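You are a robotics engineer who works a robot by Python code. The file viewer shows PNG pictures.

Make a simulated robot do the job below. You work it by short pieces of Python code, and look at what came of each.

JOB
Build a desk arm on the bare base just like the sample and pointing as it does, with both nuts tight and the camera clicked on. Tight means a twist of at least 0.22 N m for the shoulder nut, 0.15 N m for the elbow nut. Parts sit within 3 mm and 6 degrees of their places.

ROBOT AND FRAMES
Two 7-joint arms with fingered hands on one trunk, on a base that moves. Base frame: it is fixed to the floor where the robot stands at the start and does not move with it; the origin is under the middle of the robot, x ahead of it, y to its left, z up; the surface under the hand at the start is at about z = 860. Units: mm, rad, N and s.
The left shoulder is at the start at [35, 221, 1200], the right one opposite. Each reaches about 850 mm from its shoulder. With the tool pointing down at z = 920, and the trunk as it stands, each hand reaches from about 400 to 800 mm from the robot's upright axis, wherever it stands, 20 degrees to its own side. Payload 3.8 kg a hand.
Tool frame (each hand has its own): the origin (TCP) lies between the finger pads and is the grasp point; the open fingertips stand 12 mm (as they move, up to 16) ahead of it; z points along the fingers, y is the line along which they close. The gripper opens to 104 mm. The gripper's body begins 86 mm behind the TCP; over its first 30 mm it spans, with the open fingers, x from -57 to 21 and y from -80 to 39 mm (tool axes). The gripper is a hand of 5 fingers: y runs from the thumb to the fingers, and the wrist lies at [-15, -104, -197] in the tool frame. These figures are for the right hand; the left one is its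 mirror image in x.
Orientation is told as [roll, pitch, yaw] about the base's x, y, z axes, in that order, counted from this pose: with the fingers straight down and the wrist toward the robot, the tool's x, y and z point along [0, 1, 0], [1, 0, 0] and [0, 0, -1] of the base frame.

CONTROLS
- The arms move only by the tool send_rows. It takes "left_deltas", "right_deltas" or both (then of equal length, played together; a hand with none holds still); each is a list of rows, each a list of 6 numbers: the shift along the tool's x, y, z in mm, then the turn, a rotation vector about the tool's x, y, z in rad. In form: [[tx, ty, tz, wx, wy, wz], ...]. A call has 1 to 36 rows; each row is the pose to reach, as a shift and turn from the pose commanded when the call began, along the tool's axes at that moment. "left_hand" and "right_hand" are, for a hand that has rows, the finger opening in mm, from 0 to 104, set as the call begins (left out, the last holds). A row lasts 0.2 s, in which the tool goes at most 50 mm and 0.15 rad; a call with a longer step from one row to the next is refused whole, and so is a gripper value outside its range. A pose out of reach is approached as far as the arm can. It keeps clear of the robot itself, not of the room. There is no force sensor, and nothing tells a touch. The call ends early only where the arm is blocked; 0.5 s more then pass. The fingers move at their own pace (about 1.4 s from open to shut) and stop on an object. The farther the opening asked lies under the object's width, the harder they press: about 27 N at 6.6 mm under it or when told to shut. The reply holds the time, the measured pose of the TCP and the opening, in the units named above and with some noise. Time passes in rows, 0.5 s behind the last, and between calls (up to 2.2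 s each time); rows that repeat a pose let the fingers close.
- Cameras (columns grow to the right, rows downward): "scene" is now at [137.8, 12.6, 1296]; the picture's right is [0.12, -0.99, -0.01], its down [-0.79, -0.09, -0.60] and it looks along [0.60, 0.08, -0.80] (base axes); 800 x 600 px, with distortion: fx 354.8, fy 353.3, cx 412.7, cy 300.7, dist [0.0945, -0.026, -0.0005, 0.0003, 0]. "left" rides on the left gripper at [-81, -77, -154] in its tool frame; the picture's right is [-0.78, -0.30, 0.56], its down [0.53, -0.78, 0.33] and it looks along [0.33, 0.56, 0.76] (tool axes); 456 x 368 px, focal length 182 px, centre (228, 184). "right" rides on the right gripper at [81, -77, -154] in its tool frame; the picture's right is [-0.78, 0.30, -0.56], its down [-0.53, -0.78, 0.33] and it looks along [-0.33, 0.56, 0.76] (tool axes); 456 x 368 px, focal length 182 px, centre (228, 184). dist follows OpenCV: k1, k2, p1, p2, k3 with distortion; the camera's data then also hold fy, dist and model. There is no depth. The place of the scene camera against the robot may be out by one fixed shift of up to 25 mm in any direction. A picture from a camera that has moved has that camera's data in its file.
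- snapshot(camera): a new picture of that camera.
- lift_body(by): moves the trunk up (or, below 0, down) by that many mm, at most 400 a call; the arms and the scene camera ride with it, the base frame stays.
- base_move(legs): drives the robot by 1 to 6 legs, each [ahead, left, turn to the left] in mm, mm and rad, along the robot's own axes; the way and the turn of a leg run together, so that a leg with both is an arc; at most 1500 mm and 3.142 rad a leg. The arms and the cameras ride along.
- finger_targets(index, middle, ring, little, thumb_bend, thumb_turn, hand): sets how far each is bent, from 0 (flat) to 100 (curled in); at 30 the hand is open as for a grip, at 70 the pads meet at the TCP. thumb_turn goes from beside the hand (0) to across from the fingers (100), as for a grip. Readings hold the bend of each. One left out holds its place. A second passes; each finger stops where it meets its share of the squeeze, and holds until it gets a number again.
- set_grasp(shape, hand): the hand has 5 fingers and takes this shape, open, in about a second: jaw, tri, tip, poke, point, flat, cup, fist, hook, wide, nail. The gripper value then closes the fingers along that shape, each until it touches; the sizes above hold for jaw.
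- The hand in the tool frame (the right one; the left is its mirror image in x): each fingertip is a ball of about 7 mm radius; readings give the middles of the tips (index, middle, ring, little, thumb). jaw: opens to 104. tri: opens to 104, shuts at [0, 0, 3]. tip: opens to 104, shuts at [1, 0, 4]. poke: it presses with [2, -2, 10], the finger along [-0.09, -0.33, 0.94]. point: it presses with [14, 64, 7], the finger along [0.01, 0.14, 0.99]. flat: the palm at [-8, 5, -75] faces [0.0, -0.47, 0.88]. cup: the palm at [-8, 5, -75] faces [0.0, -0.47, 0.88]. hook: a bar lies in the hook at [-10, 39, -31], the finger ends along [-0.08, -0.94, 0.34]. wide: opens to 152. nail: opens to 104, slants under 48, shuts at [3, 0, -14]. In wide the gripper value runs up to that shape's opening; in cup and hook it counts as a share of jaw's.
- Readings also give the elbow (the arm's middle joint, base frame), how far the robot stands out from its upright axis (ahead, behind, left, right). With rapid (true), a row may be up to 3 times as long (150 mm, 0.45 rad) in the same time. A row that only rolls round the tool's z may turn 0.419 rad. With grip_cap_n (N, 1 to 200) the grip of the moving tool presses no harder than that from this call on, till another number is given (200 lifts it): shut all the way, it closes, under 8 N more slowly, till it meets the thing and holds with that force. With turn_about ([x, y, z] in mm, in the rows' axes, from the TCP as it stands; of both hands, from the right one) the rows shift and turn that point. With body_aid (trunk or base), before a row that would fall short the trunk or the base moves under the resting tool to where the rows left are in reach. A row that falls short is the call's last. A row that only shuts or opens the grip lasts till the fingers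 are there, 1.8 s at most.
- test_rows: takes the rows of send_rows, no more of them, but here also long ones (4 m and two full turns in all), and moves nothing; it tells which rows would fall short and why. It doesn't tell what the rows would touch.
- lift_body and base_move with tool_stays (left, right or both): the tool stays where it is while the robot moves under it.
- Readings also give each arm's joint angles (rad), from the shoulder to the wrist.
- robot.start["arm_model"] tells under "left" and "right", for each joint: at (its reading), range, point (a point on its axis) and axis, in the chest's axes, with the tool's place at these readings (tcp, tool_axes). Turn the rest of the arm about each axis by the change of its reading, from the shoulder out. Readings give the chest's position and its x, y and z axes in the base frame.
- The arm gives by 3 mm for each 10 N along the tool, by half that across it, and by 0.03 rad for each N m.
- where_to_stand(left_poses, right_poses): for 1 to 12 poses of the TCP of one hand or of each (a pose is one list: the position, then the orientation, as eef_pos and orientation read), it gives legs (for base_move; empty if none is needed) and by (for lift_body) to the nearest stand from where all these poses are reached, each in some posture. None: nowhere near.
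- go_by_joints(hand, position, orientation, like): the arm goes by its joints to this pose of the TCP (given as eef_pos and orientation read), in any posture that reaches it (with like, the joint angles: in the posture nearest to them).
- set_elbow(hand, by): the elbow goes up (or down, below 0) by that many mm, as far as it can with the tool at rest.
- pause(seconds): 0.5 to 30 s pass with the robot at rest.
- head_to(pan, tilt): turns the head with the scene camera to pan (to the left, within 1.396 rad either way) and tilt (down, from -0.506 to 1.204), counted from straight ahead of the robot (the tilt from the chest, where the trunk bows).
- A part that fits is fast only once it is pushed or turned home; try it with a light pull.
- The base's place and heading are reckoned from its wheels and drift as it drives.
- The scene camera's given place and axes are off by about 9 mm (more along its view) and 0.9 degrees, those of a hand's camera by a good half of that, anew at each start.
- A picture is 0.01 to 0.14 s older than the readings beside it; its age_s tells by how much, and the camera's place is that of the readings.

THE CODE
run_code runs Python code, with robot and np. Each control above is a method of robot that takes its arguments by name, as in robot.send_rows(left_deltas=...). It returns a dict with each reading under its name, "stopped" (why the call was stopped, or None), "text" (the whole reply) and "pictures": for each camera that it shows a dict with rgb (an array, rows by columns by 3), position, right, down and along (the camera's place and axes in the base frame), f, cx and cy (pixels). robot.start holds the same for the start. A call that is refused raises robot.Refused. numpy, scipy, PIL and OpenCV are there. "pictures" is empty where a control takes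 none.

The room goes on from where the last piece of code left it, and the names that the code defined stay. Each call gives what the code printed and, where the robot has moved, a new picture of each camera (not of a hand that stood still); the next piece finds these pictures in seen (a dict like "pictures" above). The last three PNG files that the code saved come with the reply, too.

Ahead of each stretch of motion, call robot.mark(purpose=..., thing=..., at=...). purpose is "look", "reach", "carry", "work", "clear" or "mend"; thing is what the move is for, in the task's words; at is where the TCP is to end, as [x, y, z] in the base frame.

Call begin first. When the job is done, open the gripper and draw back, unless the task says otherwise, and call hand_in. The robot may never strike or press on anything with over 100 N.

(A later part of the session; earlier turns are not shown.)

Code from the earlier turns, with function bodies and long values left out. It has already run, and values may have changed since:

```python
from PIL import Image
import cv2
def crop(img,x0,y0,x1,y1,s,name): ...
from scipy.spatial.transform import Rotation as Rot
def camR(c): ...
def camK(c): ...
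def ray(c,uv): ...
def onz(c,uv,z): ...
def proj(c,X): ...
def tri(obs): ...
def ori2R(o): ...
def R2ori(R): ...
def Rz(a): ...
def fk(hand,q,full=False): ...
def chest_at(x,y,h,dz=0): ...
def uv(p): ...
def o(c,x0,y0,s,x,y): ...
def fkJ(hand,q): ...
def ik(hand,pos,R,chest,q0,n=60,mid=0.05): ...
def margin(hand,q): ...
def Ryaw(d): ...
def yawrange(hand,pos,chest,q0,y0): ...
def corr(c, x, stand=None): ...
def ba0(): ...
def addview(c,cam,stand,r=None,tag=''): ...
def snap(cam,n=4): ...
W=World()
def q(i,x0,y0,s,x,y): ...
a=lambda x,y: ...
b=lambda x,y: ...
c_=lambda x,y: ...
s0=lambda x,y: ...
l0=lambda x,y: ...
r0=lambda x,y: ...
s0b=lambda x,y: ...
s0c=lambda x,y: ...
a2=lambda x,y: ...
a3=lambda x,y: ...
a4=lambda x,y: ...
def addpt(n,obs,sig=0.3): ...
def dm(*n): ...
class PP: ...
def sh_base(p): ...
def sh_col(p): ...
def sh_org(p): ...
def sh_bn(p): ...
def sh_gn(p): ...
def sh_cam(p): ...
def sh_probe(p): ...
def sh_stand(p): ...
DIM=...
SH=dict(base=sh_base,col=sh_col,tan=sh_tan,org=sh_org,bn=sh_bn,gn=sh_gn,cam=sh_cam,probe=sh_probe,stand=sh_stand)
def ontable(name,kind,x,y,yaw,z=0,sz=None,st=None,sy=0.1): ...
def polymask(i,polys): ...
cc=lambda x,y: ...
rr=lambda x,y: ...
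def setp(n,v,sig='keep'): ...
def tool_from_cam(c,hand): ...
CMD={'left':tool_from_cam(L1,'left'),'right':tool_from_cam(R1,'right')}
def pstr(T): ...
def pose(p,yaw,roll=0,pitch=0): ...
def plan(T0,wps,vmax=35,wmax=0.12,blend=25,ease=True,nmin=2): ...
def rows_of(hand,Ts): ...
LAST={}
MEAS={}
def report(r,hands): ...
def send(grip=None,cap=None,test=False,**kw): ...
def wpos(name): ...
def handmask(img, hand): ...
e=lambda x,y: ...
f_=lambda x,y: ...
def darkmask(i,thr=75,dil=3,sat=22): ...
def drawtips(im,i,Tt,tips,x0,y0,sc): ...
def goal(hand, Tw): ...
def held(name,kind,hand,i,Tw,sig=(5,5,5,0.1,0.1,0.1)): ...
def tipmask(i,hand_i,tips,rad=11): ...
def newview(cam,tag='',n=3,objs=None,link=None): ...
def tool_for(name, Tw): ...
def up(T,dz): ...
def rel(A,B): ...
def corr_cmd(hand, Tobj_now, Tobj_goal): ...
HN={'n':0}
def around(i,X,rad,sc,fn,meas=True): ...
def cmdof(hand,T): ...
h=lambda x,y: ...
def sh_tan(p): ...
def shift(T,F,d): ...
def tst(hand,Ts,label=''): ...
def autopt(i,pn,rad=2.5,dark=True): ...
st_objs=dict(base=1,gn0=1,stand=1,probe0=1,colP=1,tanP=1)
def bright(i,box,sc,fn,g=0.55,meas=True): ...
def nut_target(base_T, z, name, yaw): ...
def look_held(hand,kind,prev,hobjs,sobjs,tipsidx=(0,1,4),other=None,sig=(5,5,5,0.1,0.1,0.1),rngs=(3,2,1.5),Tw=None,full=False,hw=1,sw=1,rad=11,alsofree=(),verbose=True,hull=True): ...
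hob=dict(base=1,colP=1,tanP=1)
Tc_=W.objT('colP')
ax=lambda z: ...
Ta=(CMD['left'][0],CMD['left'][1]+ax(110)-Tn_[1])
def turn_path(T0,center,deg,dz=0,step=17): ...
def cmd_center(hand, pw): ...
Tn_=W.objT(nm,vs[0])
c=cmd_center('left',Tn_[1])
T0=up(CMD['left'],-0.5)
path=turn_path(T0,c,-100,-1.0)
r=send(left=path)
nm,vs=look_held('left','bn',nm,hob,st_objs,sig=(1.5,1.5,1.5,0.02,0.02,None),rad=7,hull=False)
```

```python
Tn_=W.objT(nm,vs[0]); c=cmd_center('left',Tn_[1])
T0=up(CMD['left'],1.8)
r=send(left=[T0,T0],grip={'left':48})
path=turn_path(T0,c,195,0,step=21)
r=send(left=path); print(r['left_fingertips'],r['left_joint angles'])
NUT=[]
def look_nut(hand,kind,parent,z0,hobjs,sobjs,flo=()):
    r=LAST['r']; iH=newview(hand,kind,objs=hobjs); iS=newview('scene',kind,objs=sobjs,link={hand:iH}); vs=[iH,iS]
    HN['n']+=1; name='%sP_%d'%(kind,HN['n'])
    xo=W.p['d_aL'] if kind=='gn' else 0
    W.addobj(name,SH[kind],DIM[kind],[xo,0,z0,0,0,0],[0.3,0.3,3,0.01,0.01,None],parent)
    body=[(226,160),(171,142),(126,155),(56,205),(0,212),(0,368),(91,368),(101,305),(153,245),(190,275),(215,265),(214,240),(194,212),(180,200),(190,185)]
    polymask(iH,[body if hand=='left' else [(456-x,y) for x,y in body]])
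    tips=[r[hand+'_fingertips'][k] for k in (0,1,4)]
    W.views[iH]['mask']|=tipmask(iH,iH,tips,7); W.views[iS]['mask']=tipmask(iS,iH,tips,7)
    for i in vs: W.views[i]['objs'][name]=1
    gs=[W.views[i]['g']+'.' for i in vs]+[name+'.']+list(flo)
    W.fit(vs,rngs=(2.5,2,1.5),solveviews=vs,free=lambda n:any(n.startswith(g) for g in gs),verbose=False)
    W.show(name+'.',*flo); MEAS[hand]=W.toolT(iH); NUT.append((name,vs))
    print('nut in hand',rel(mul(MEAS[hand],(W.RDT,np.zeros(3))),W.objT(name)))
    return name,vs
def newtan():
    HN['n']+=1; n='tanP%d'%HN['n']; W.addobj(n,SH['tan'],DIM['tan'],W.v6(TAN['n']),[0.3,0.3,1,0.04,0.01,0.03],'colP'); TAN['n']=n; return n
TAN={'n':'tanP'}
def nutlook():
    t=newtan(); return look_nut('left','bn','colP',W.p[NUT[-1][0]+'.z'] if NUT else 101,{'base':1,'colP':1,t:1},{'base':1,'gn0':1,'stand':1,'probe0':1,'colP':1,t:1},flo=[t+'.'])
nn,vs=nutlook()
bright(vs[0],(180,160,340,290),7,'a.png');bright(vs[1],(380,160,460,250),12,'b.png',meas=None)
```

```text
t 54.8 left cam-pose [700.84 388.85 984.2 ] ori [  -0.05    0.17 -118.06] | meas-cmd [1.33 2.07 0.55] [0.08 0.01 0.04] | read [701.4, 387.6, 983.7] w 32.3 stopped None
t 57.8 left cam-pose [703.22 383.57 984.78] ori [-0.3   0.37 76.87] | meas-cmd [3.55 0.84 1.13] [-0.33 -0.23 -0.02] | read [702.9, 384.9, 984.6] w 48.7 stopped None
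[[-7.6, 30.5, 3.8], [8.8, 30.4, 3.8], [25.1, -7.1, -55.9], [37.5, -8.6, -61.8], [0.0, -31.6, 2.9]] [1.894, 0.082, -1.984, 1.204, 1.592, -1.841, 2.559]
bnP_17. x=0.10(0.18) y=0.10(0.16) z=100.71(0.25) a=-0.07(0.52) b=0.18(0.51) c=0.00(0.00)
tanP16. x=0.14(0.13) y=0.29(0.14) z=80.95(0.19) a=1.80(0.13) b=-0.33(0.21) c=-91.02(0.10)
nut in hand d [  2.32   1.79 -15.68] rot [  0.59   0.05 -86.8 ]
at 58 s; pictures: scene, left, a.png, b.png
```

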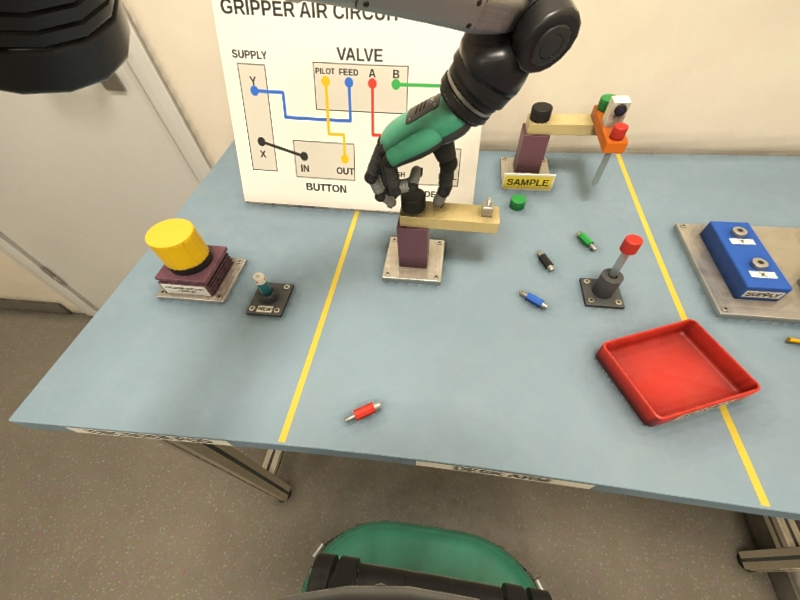

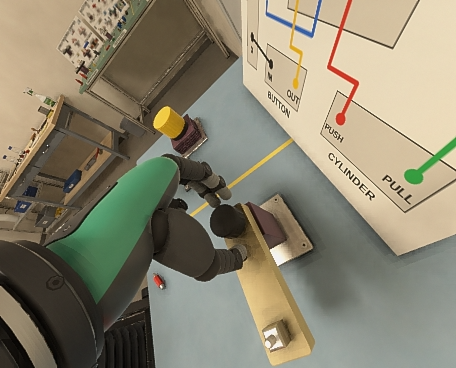

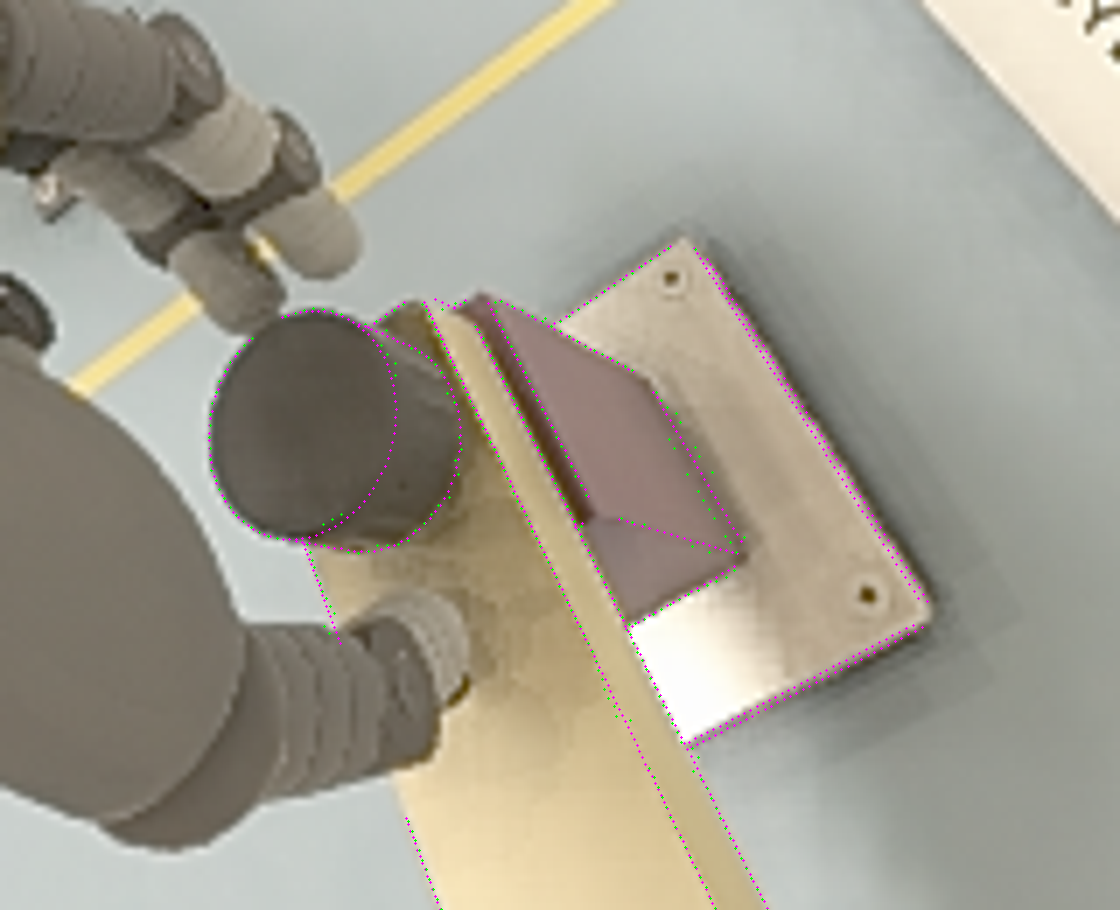

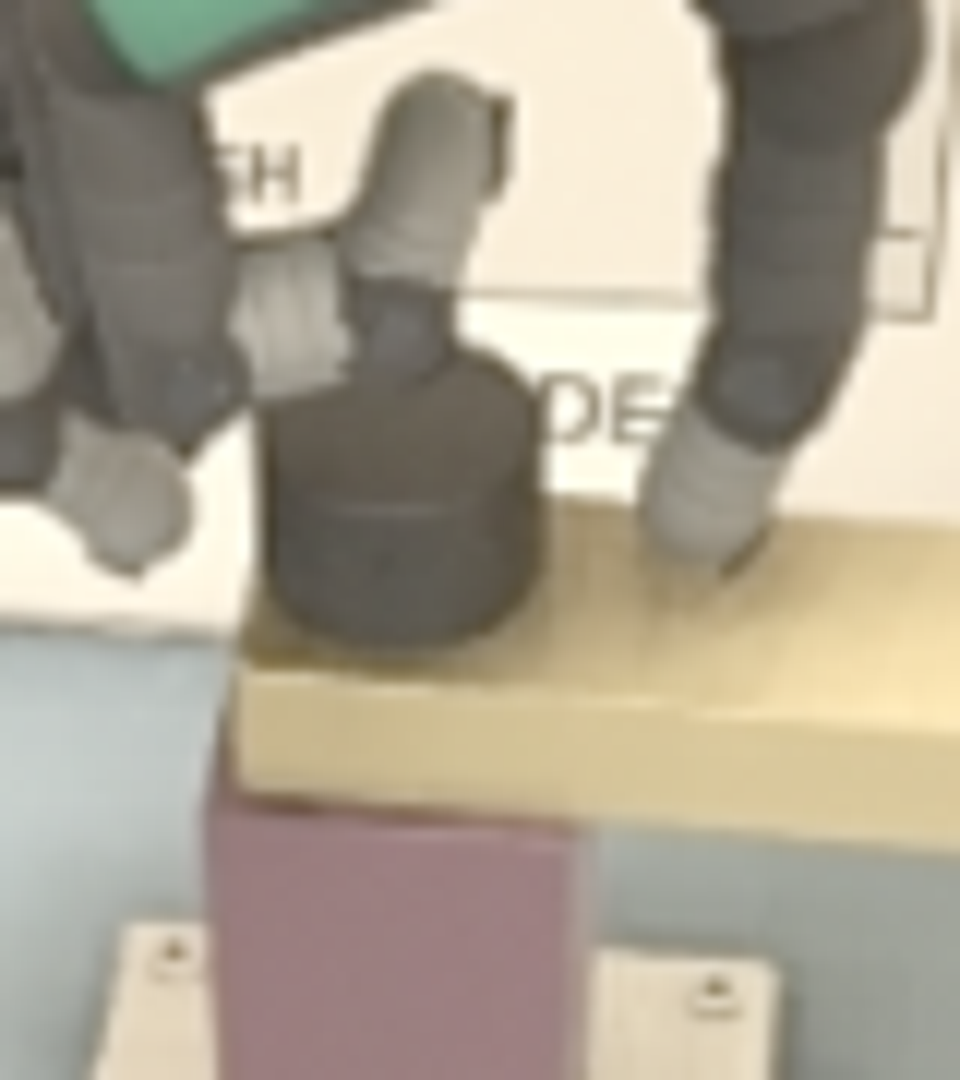

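```python
def nut_stroke(hand,nn,deg,shut,press=1.3,feed=0.7,want=(2.0,0.2,-14.0),step=19):
    Th=mul(MEAS[hand],(W.RDT,np.zeros(3))); pn=W.objT(nn)[1]
    d=pn-(Th[0]@np.array(want)+Th[1])
    T0=(CMD[hand][0],CMD[hand][1]+d); c=T0[1]+Th[0]@np.array(want)
    r=send(**{hand:[T0,T0,T0,T0]},grip={hand:shut}); print(r[hand+'_fingertips'])
    T1=up(T0,-press)
    r=send(**{hand:turn_path(T1,c,-deg,-feed,step=step)}); print(r[hand+'_fingertips'],r[hand+'_joint angles'])
    return c
def nut_back(hand,c,deg,opening,rise=1.3):
    T0=CMD[hand]
    r=send(**{hand:[T0]},grip={hand:opening})
    r=send(**{hand:turn_path(up(T0,rise),c,deg,0,step=21)})
c=nut_stroke('left',nn,195,16)
END=[newview('left','stroke end')]
nut_back('left',c,195,48)
nn,vs=nutlook()
bright(vs[0],(180,160,340,290),7,'a.png');bright(vs[1],(380,160,460,250),12,'b.png',meas=None)
```

```text
t 59.0 left cam-pose [700.85 384.91 982.33] ori [-0.2   0.29 76.73] | meas-cmd [2.65 1.53 0.37] [-0.22 -0.16 -0.17] | read [701.5, 385.4, 981.6] w 24.6 stopped None
[[-8.9, 19.6, 3.8], [10.6, 18.5, 4.7], [25.6, -6.6, -59.2], [35.6, -7.2, -66.5], [-1.3, -20.2, 3.6]]
t 61.9 left cam-pose [701.41 387.9  982.3 ] ori [   0.29    0.01 -118.12] | meas-cmd [2.19 0.85 2.34] [-0.22 -0.21 -0.01] | read [703.1, 387.5, 981.9] w 23.6 stopped None
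[[-8.2, 20.0, 4.0], [10.3, 20.3, 4.3], [25.6, -3.8, -65.3], [36.9, -4.7, -71.2], [0.0, -20.5, 1.9]] [1.679, 0.539, -1.658, 1.222, 2.232, -1.285, -1.307]
t 63.6 left cam-pose [701.15 388.57 981.8 ] ori [   0.22    0.15 -118.06] | meas-cmd [1.92 1.52 1.84] [-0.06 -0.21  0.05] | read [702.0, 389.3, 980.7] w 49.1 stopped None
t 66.4 left cam-pose [699.89 386.09 982.64] ori [-0.03  0.24 77.05] | meas-cmd [1.7  2.71 1.38] [-0.13  0.    0.16] | read [702.0, 385.0, 980.8] w 49.1 stopped None
bnP_19. x=0.12(0.17) y=0.12(0.16) z=100.13(0.24) a=-0.02(0.51) b=0.14(0.51) c=0.00(0.00)
tanP18. x=0.14(0.13) y=0.28(0.14) z=81.05(0.19) a=1.87(0.14) b=-0.30(0.21) c=-90.63(0.10)
nut in hand d [  0.65  -1.04 -13.16] rot [  0.41  -0.09 -86.93]
at 66 s; pictures: scene, a.png, b.png
```

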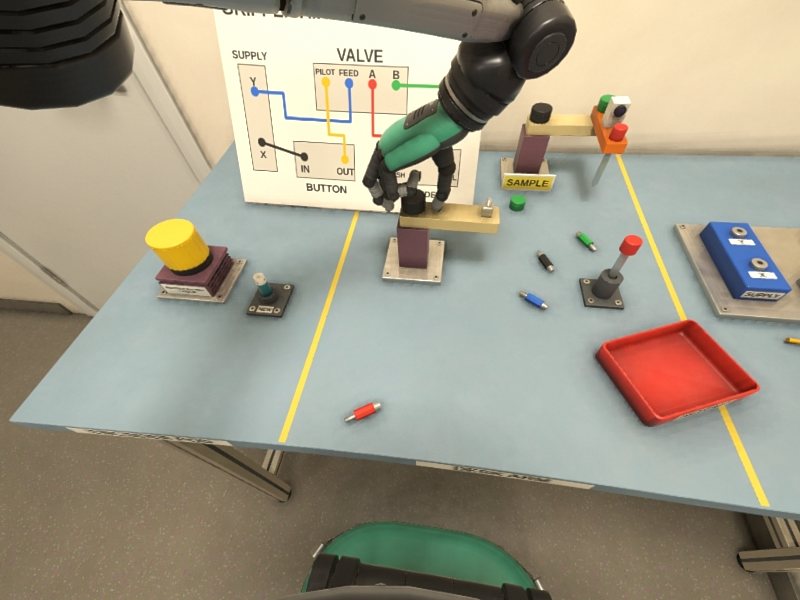

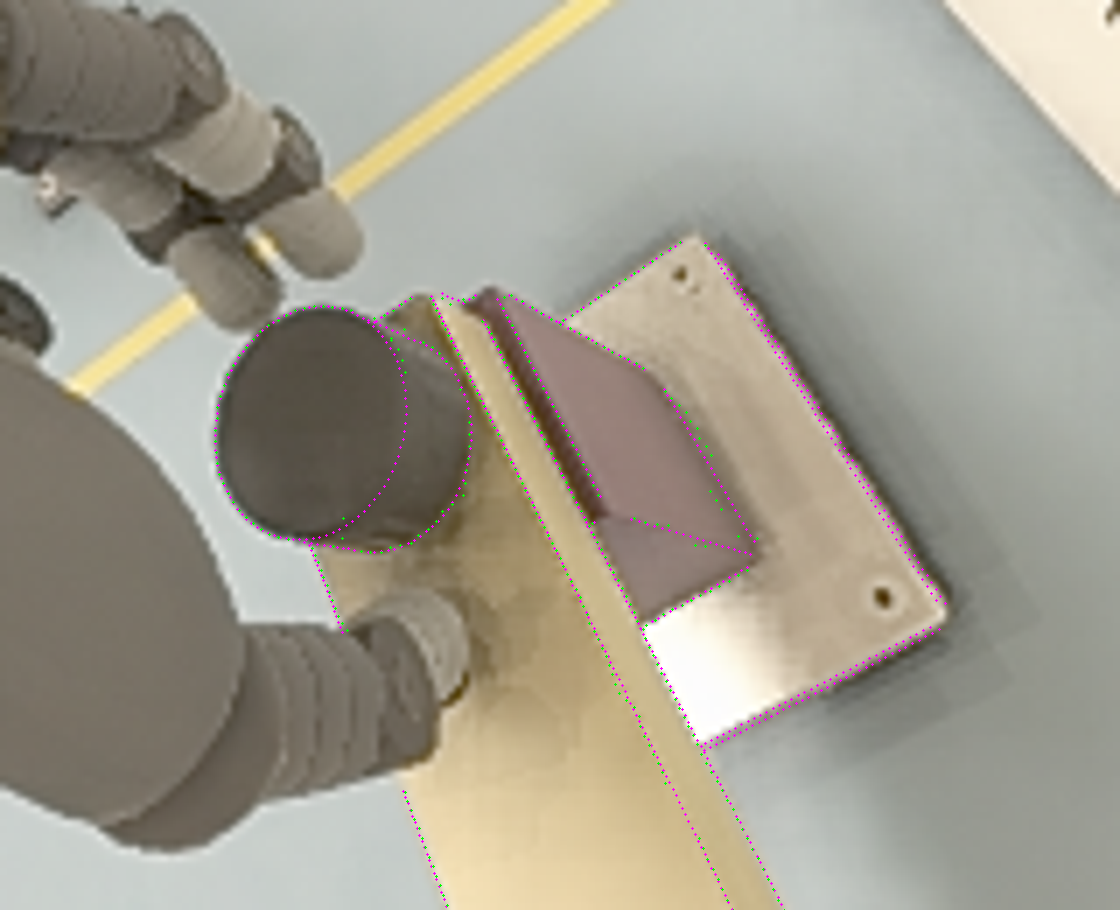

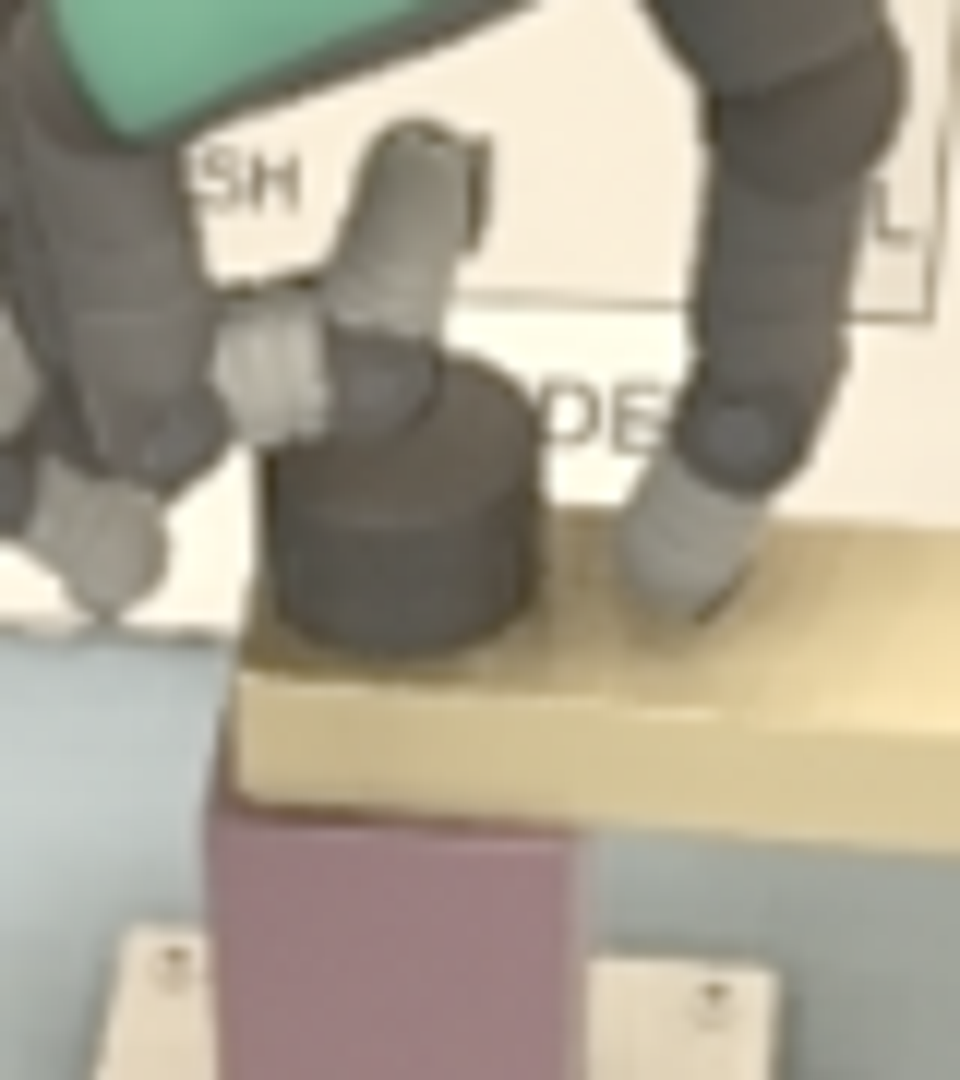

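```python
c=nut_stroke('left',nn,195,16,want=(1.6,0.0,-14.5),press=1.0,feed=0.6)
END.append(newview('left','stroke end'))
nut_back('left',c,195,48,rise=1.2)
nn,vs=nutlook()
```

```text
t 67.7 left cam-pose [700.4  384.23 983.84] ori [-0.12  0.07 77.01] | meas-cmd [1.4  1.99 1.23] [ 0.01 -0.13  0.12] | read [702.3, 385.6, 982.1] w 24.6 stopped None
[[-8.6, 18.6, 4.0], [10.4, 18.5, 3.2], [22.9, -7.3, -59.5], [36.9, -7.7, -65.5], [-0.3, -20.3, 2.3]]
t 70.5 left cam-pose [700.36 385.68 982.39] ori [   0.59   -0.26 -118.29] | meas-cmd [0.31 0.6  1.39] [-0.6  -0.34 -0.18] | read [703.2, 385.5, 981.8] w 22.4 stopped None
[[-8.3, 18.9, 4.6], [8.5, 19.3, 4.5], [24.7, -5.6, -65.5], [36.6, -5.5, -71.1], [-0.8, -20.3, 2.5]] [1.649, 0.534, -1.616, 1.215, 2.201, -1.295, -1.299]
t 72.2 left cam-pose [700.92 384.57 981.24] ori [   0.41    0.1  -118.12] | meas-cmd [ 0.87 -0.51  0.24] [-0.2  -0.36 -0.01] | read [702.7, 386.3, 981.6] w 48.3 stopped None
t 75.1 left cam-pose [700.51 383.2  982.36] ori [-0.27  0.12 77.11] | meas-cmd [1.51 0.97 0.15] [-0.07 -0.26  0.21] | read [702.8, 383.7, 982.5] w 48.3 stopped None
bnP_21. x=0.06(0.18) y=0.07(0.16) z=99.45(0.26) a=-0.06(0.52) b=0.13(0.52) c=0.00(0.00)
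tanP20. x=0.15(0.13) y=0.26(0.14) z=81.03(0.19) a=1.85(0.13) b=-0.33(0.21) c=-91.10(0.10)
nut in hand d [  2.31   1.22 -13.99] rot [  0.45   0.3  -86.94]
at 75 s; pictures: scene
```

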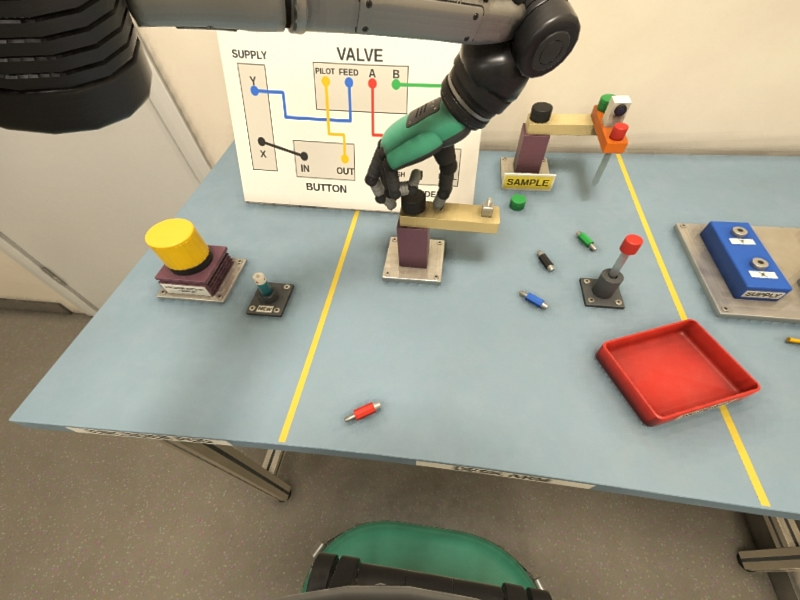

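```python
c=nut_stroke('left',nn,100,16,want=(1.6,0.0,-14.5),press=1.0,feed=0.3)
END.append(newview('left','stroke mid'))
def lag(r,hand='left'):
    return np.degrees(Rot.from_matrix(MEAS[hand][0]@CMD[hand][0].T).as_rotvec()[2])
if lag(LAST['r'])<0.45:
    r=send(left=turn_path(CMD['left'],c,-95,-0.3,step=19)); print(r['left_fingertips'])
    END.append(newview('left','stroke end'))
Image.fromarray(np.hstack([cv2.resize((255*(W.views[i]['img'][165:280,180:290]/255)**0.55).astype(np.uint8),None,fx=5,fy=5,interpolation=cv2.INTER_CUBIC) for i in END[-3:]])).save('a.png')
```

```text
t 76.6 left cam-pose [700.07 383.89 982.29] ori [-0.16  0.06 77.03] | meas-cmd [ 2.11  0.69 -0.42] [ 0.01 -0.16  0.14] | read [700.7, 384.8, 982.8] w 23.0 stopped None
[[-9.0, 20.8, 3.7], [8.0, 20.3, 4.3], [25.2, -6.8, -60.9], [35.8, -8.3, -67.4], [-0.8, -20.8, 2.7]]
t 78.5 left cam-pose [699.49 386.42 982.49] ori [  0.19  -0.09 -23.36] | meas-cmd [2.53 1.01 1.08] [ 0.1  -0.26 -0.25] | read [700.1, 387.6, 981.7] w 22.4 stopped None
[[-8.9, 18.5, 4.3], [8.0, 20.3, 4.3], [25.5, -4.0, -65.3], [37.3, -5.5, -70.6], [0.5, -20.1, 2.9]] [1.962, 0.661, -1.983, 1.888, 1.105, -0.974, 1.216]
t 80.2 left cam-pose [700.28 387.29 982.74] ori [   0.28   -0.33 -118.  ] | meas-cmd [1.1  1.19 1.63] [-0.52 -0.04  0.11] | read [702.3, 387.2, 982.3] w 22.4 stopped None
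[[-8.9, 18.5, 4.3], [8.0, 20.3, 4.3], [25.5, -4.0, -65.3], [37.3, -5.5, -70.6], [-0.6, -20.7, 4.1]]
at 80 s; pictures: scene, left, a.png
```

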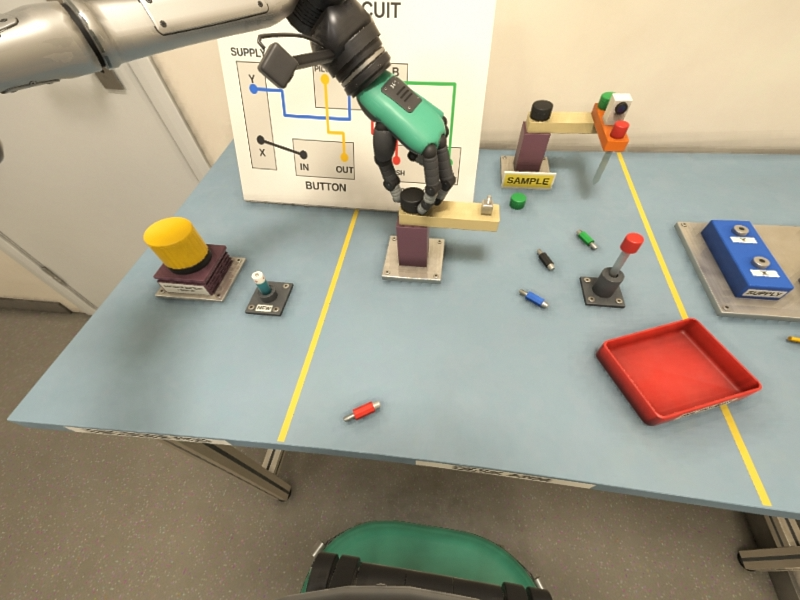

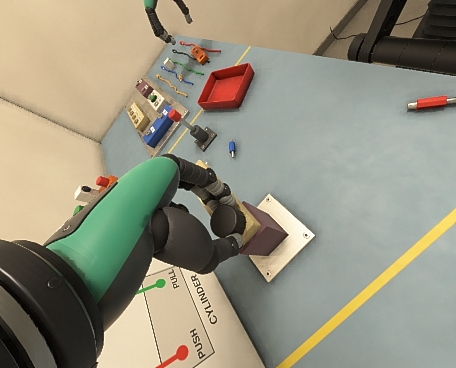

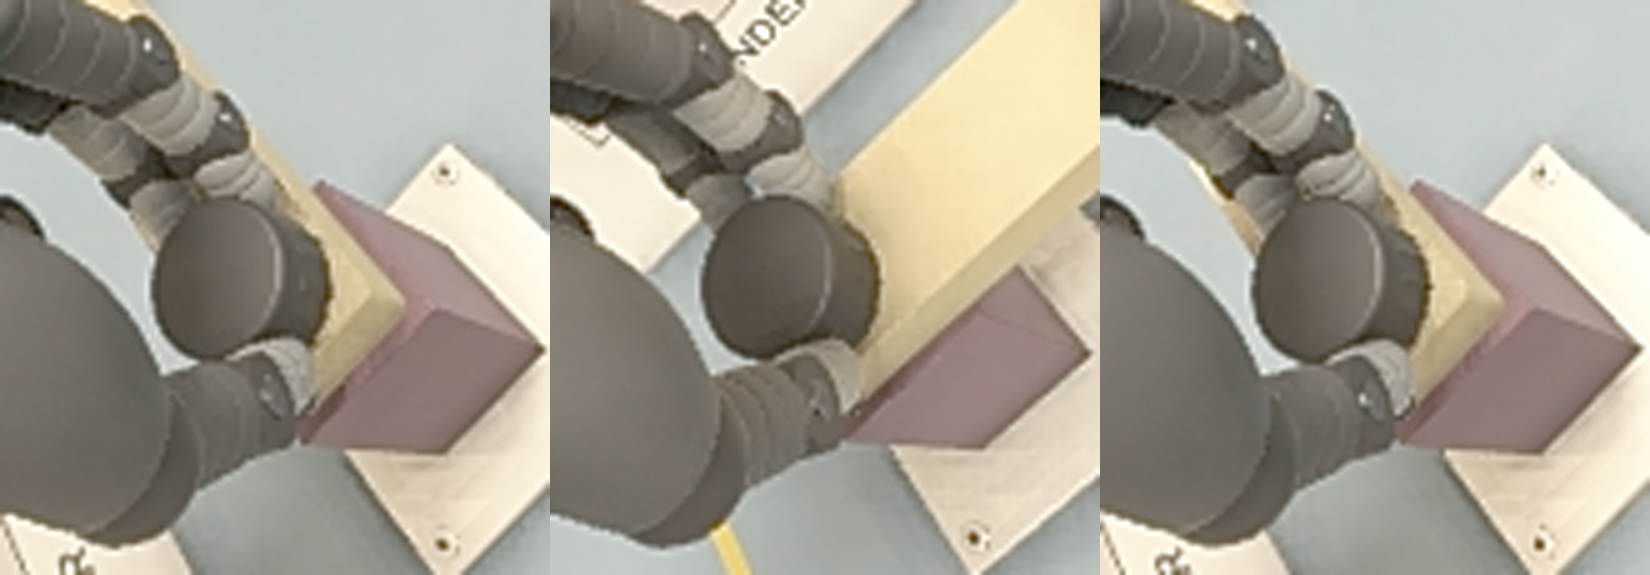

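```python
nut_back('left',c,195,48,rise=1.2)
nn,vs=nutlook()
bright(vs[1],(380,160,510,250),10,'b.png',meas=None)
```

```text
t 81.9 left cam-pose [700.9  387.15 982.87] ori [   0.11   -0.01 -118.01] | meas-cmd [1.71 1.06 1.75] [-0.15 -0.05  0.1 ] | read [702.5, 388.4, 983.7] w 48.1 stopped None
t 84.7 left cam-pose [698.63 384.89 983.34] ori [-0.44  0.1  77.26] | meas-cmd [0.67 1.68 1.03] [-0.09 -0.44  0.37] | read [700.6, 384.6, 981.5] w 48.1 stopped None
bnP_23. x=0.03(0.18) y=0.13(0.16) z=99.03(0.28) a=-0.05(0.52) b=0.07(0.52) c=0.00(0.00)
tanP22. x=0.03(0.13) y=0.28(0.14) z=81.25(0.19) a=1.88(0.13) b=-0.46(0.21) c=-90.80(0.10)
nut in hand d [  1.61  -0.84 -14.26] rot [  0.6    0.39 -87.09]
at 85 s; pictures: scene, left, b.png
```

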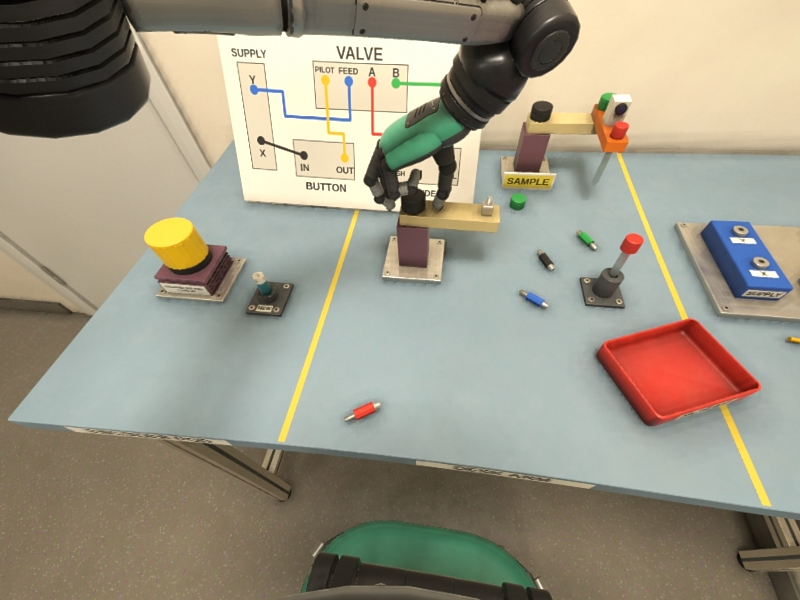

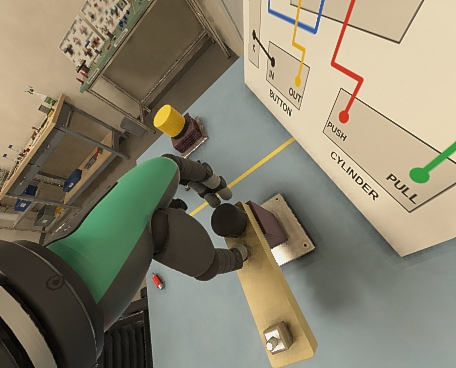

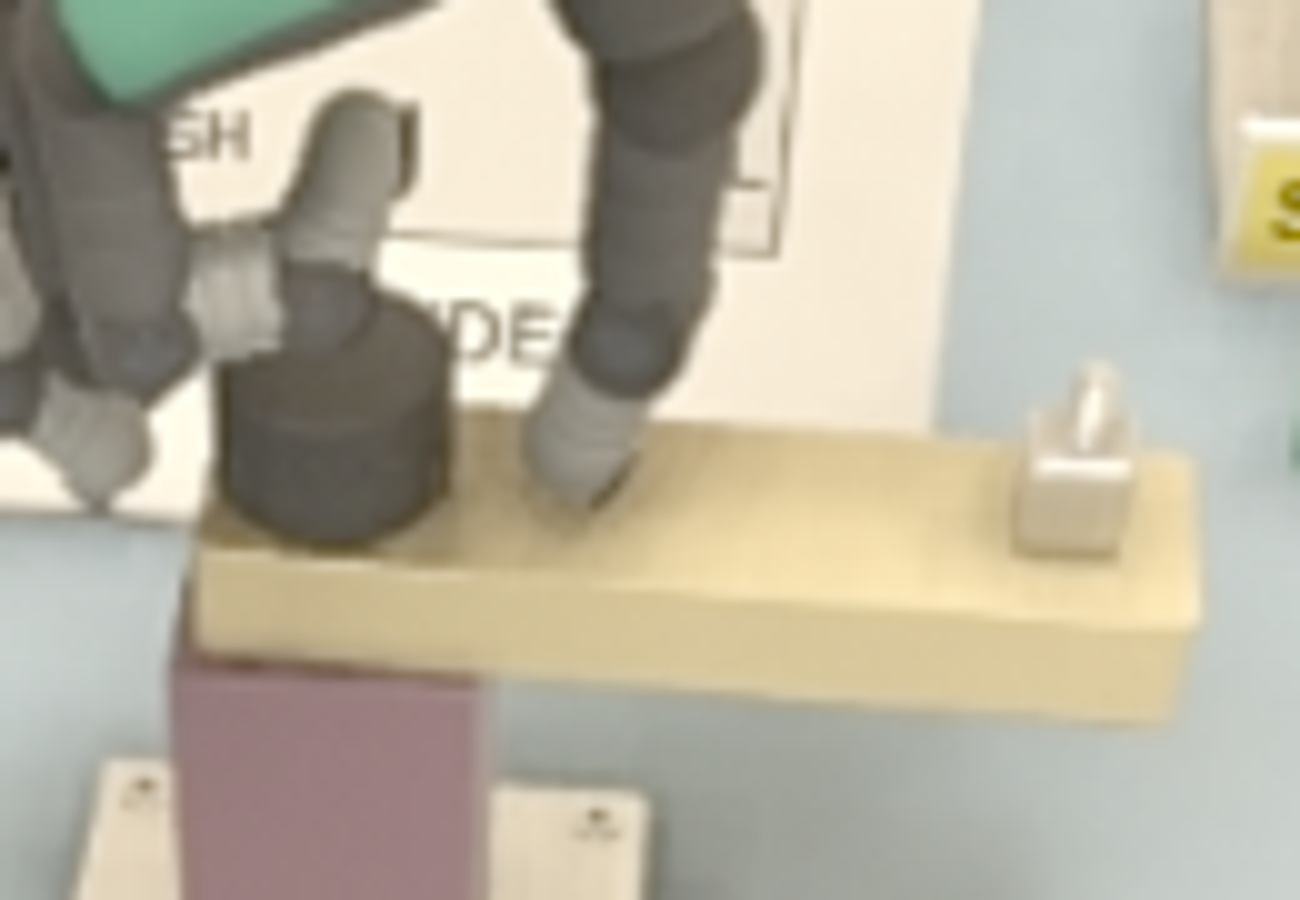

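```python
c=nut_stroke('left',nn,70,16,want=(1.6,0.0,-14.5),press=1.0,feed=0.2)
END.append(newview('left','stroke'))
for k in range(2):
    if lag(LAST['r'])>0.5: break
    r=send(left=turn_path(CMD['left'],c,-62.5,-0.2,step=19)); print(r['left_fingertips'])
    END.append(newview('left','stroke'))
Image.fromarray(np.hstack([cv2.resize((255*(W.views[i]['img'][165:280,180:290]/255)**0.55).astype(np.uint8),None,fx=5,fy=5,interpolation=cv2.INTER_CUBIC) for i in END[-3:]])).save('a.png')
```

```text
t 87.0 left cam-pose [701.22 385.93 982.14] ori [-0.31  0.02 77.01] | meas-cmd [ 2.44  2.91 -0.42] [ 0.02 -0.32  0.12] | read [702.7, 383.7, 982.0] w 20.9 stopped None
[[-10.2, 17.9, 4.4], [10.0, 19.4, 4.1], [24.7, -4.3, -65.6], [36.6, -5.6, -70.8], [-0.2, -21.0, 3.8]]
t 88.6 left cam-pose [700.89 386.35 982.72] ori [ 0.16 -0.22  6.79] | meas-cmd [3.22 1.89 1.36] [ 0.2  -0.31 -0.1 ] | read [701.8, 385.9, 980.6] w 21.4 stopped None
[[-9.1, 19.1, 5.1], [10.0, 19.4, 4.1], [24.7, -4.3, -65.6], [36.6, -5.6, -70.8], [-1.0, -22.1, 4.4]] [1.922, 0.506, -1.93, 1.82, 1.077, -1.346, 1.728]
t 90.0 left cam-pose [700.56 386.9  981.73] ori [  0.17  -0.36 -55.52] | meas-cmd [2.11 1.   0.57] [-0.29 -0.41  0.09] | read [701.5, 386.8, 981.7] w 21.1 stopped None
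[[-9.1, 19.1, 5.1], [10.0, 19.4, 4.1], [24.7, -4.3, -65.6], [36.6, -5.6, -70.8], [0.2, -21.2, 2.9]]
t 91.4 left cam-pose [700.87 384.73 980.81] ori [   0.24   -0.12 -118.01] | meas-cmd [ 0.78 -1.14 -0.15] [-0.31 -0.11  0.1 ] | read [703.3, 386.8, 982.1] w 21.0 stopped None
[[-9.1, 19.1, 5.1], [10.0, 19.4, 4.1], [24.7, -4.3, -65.6], [36.6, -5.6, -70.8], [0.2, -21.2, 2.9]]
at 91 s; pictures: scene, left, a.png
```

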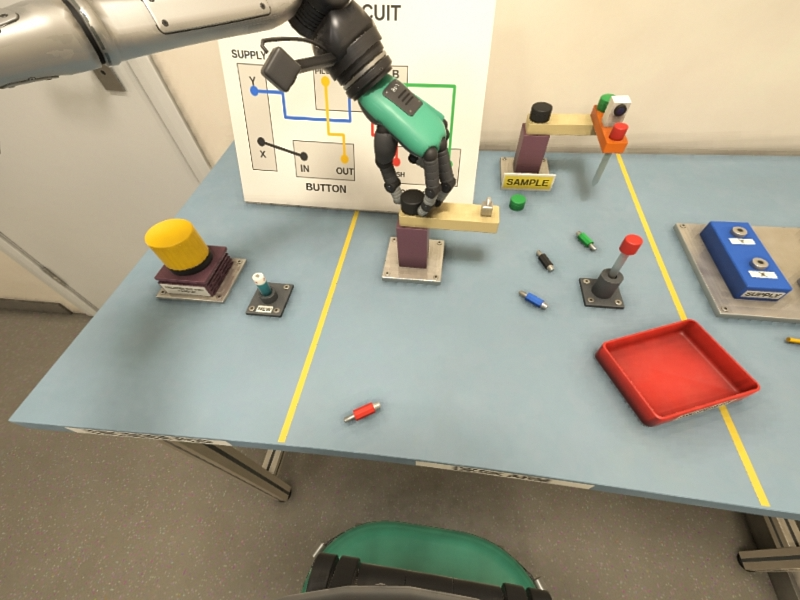

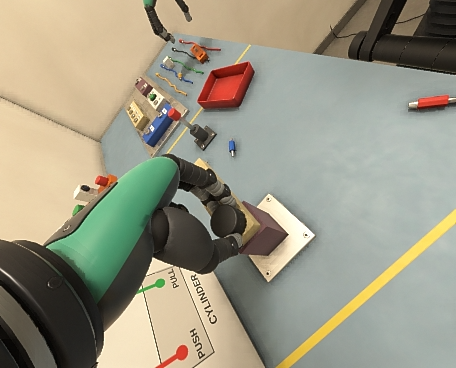

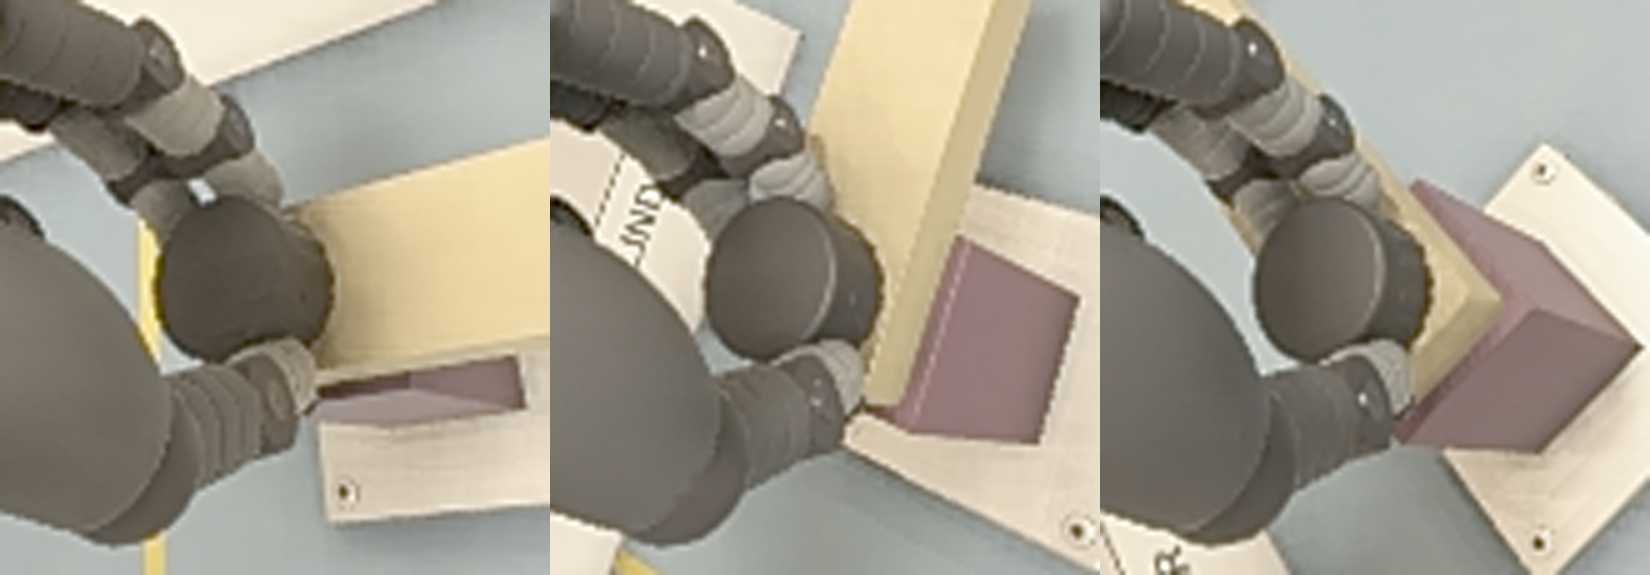

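```python
nut_back('left',c,195,48,rise=1.0)
nn,vs=nutlook()
bright(vs[1],(380,160,510,250),10,'b.png',meas=None)
```

```text
t 93.6 left cam-pose [701.48 386.54 982.19] ori [   0.17    0.12 -117.91] | meas-cmd [1.39 0.66 1.23] [-0.07 -0.16  0.2 ] | read [701.9, 386.2, 981.7] w 49.0 stopped None
t 96.3 left cam-pose [701.71 383.46 982.7 ] ori [-0.19  0.02 76.96] | meas-cmd [2.92 0.43 0.74] [ 0.04 -0.21  0.07] | read [702.8, 383.9, 983.1] w 48.7 stopped None
bnP_25. x=0.06(0.19) y=0.07(0.18) z=98.17(0.30) a=-0.02(0.53) b=0.19(0.53) c=0.00(0.00)
tanP24. x=0.36(0.13) y=0.20(0.14) z=80.84(0.19) a=1.08(0.13) b=-0.29(0.21) c=-91.09(0.10)
nut in hand d [  2.61   1.33 -15.24] rot [  0.42   0.24 -86.83]
at 96 s; pictures: scene, left, b.png
```

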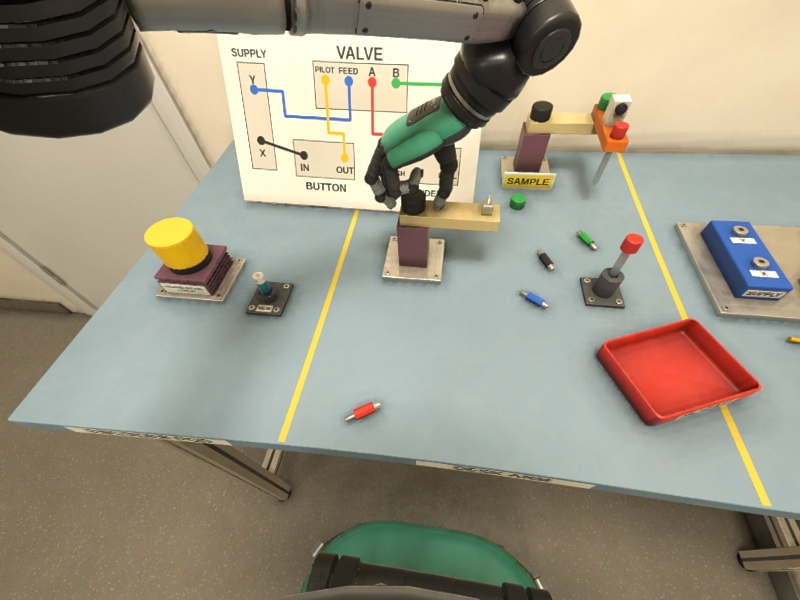

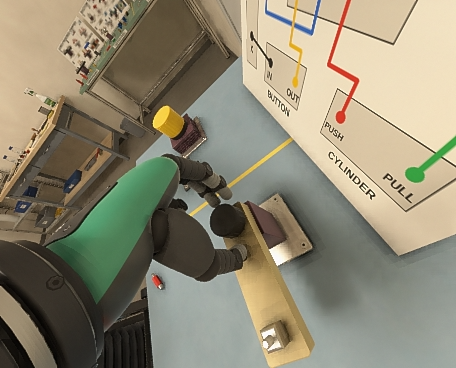

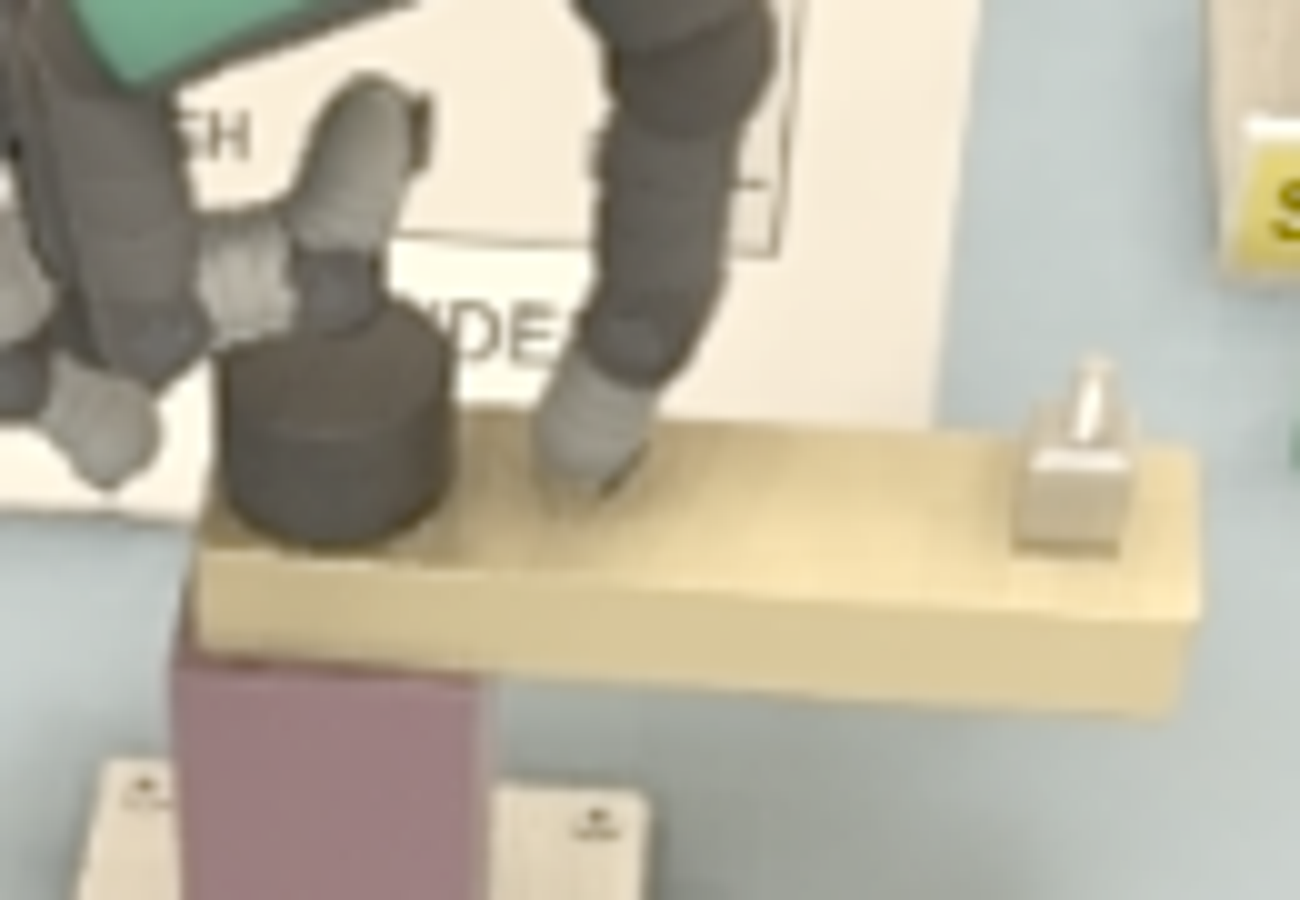

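```python
c=nut_stroke('left',nn,75,16,want=(1.8,0.3,-14.8),press=0.8,feed=0.2)
END.append(newview('left','stroke'))
for k in range(2):
    if lag(LAST['r'])>0.5: break
    r=send(left=turn_path(CMD['left'],c,-60,-0.2,step=19)); print(r['left_fingertips'])
    END.append(newview('left','stroke'))
def strip(ids,fn='a.png',box=(180,165,290,280),sc=5):
    Image.fromarray(np.hstack([cv2.resize((255*(W.views[i]['img'][box[1]:box[3],box[0]:box[2]]/255)**0.55).astype(np.uint8),None,fx=sc,fy=sc,interpolation=cv2.INTER_CUBIC) for i in ids])).save(fn)
strip(END[-3:])
```

```text
t 97.6 left cam-pose [699.81 384.52 982.02] ori [-0.19  0.01 77.02] | meas-cmd [1.85 0.48 0.5 ] [ 0.05 -0.21  0.13] | read [701.6, 384.8, 981.6] w 23.8 stopped None
[[-10.2, 18.7, 4.4], [9.0, 19.3, 2.7], [24.6, -6.3, -60.8], [35.9, -7.6, -66.7], [-1.3, -20.7, 2.0]]
t 99.1 left cam-pose [699.09 386.85 981.49] ori [ 0.17 -0.19  1.8 ] | meas-cmd [2.75 1.34 0.98] [ 0.18 -0.29 -0.09] | read [700.1, 386.1, 981.1] w 22.2 stopped None
[[-8.8, 20.4, 5.0], [7.8, 20.7, 4.0], [25.4, -5.6, -65.2], [36.8, -5.8, -70.8], [-1.5, -19.4, 3.0]] [1.937, 0.534, -1.95, 1.847, 1.068, -1.285, 1.665]
t 100.6 left cam-pose [699.86 387.36 981.74] ori [  0.52  -0.44 -58.27] | meas-cmd [2.91 0.15 1.42] [-0.2  -0.73 -0.16] | read [700.5, 386.3, 981.0] w 22.2 stopped None
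[[-8.3, 19.8, 3.7], [9.0, 20.7, 3.7], [24.9, -4.5, -65.5], [36.8, -5.8, -70.8], [-0.9, -19.6, 3.4]]
t 102.2 left cam-pose [704.36 385.61 982.49] ori [   0.95   -0.16 -117.01] | meas-cmd [ 5.65 -1.92  2.37] [-0.68 -0.72  1.1 ] | read [704.2, 386.2, 981.1] w 21.6 stopped None
[[-9.6, 20.8, 5.1], [10.5, 17.7, 2.7], [24.9, -4.5, -65.5], [36.8, -5.8, -70.8], [-6.3, -19.2, 3.5]]
at 102 s; pictures: scene, left, a.png
```

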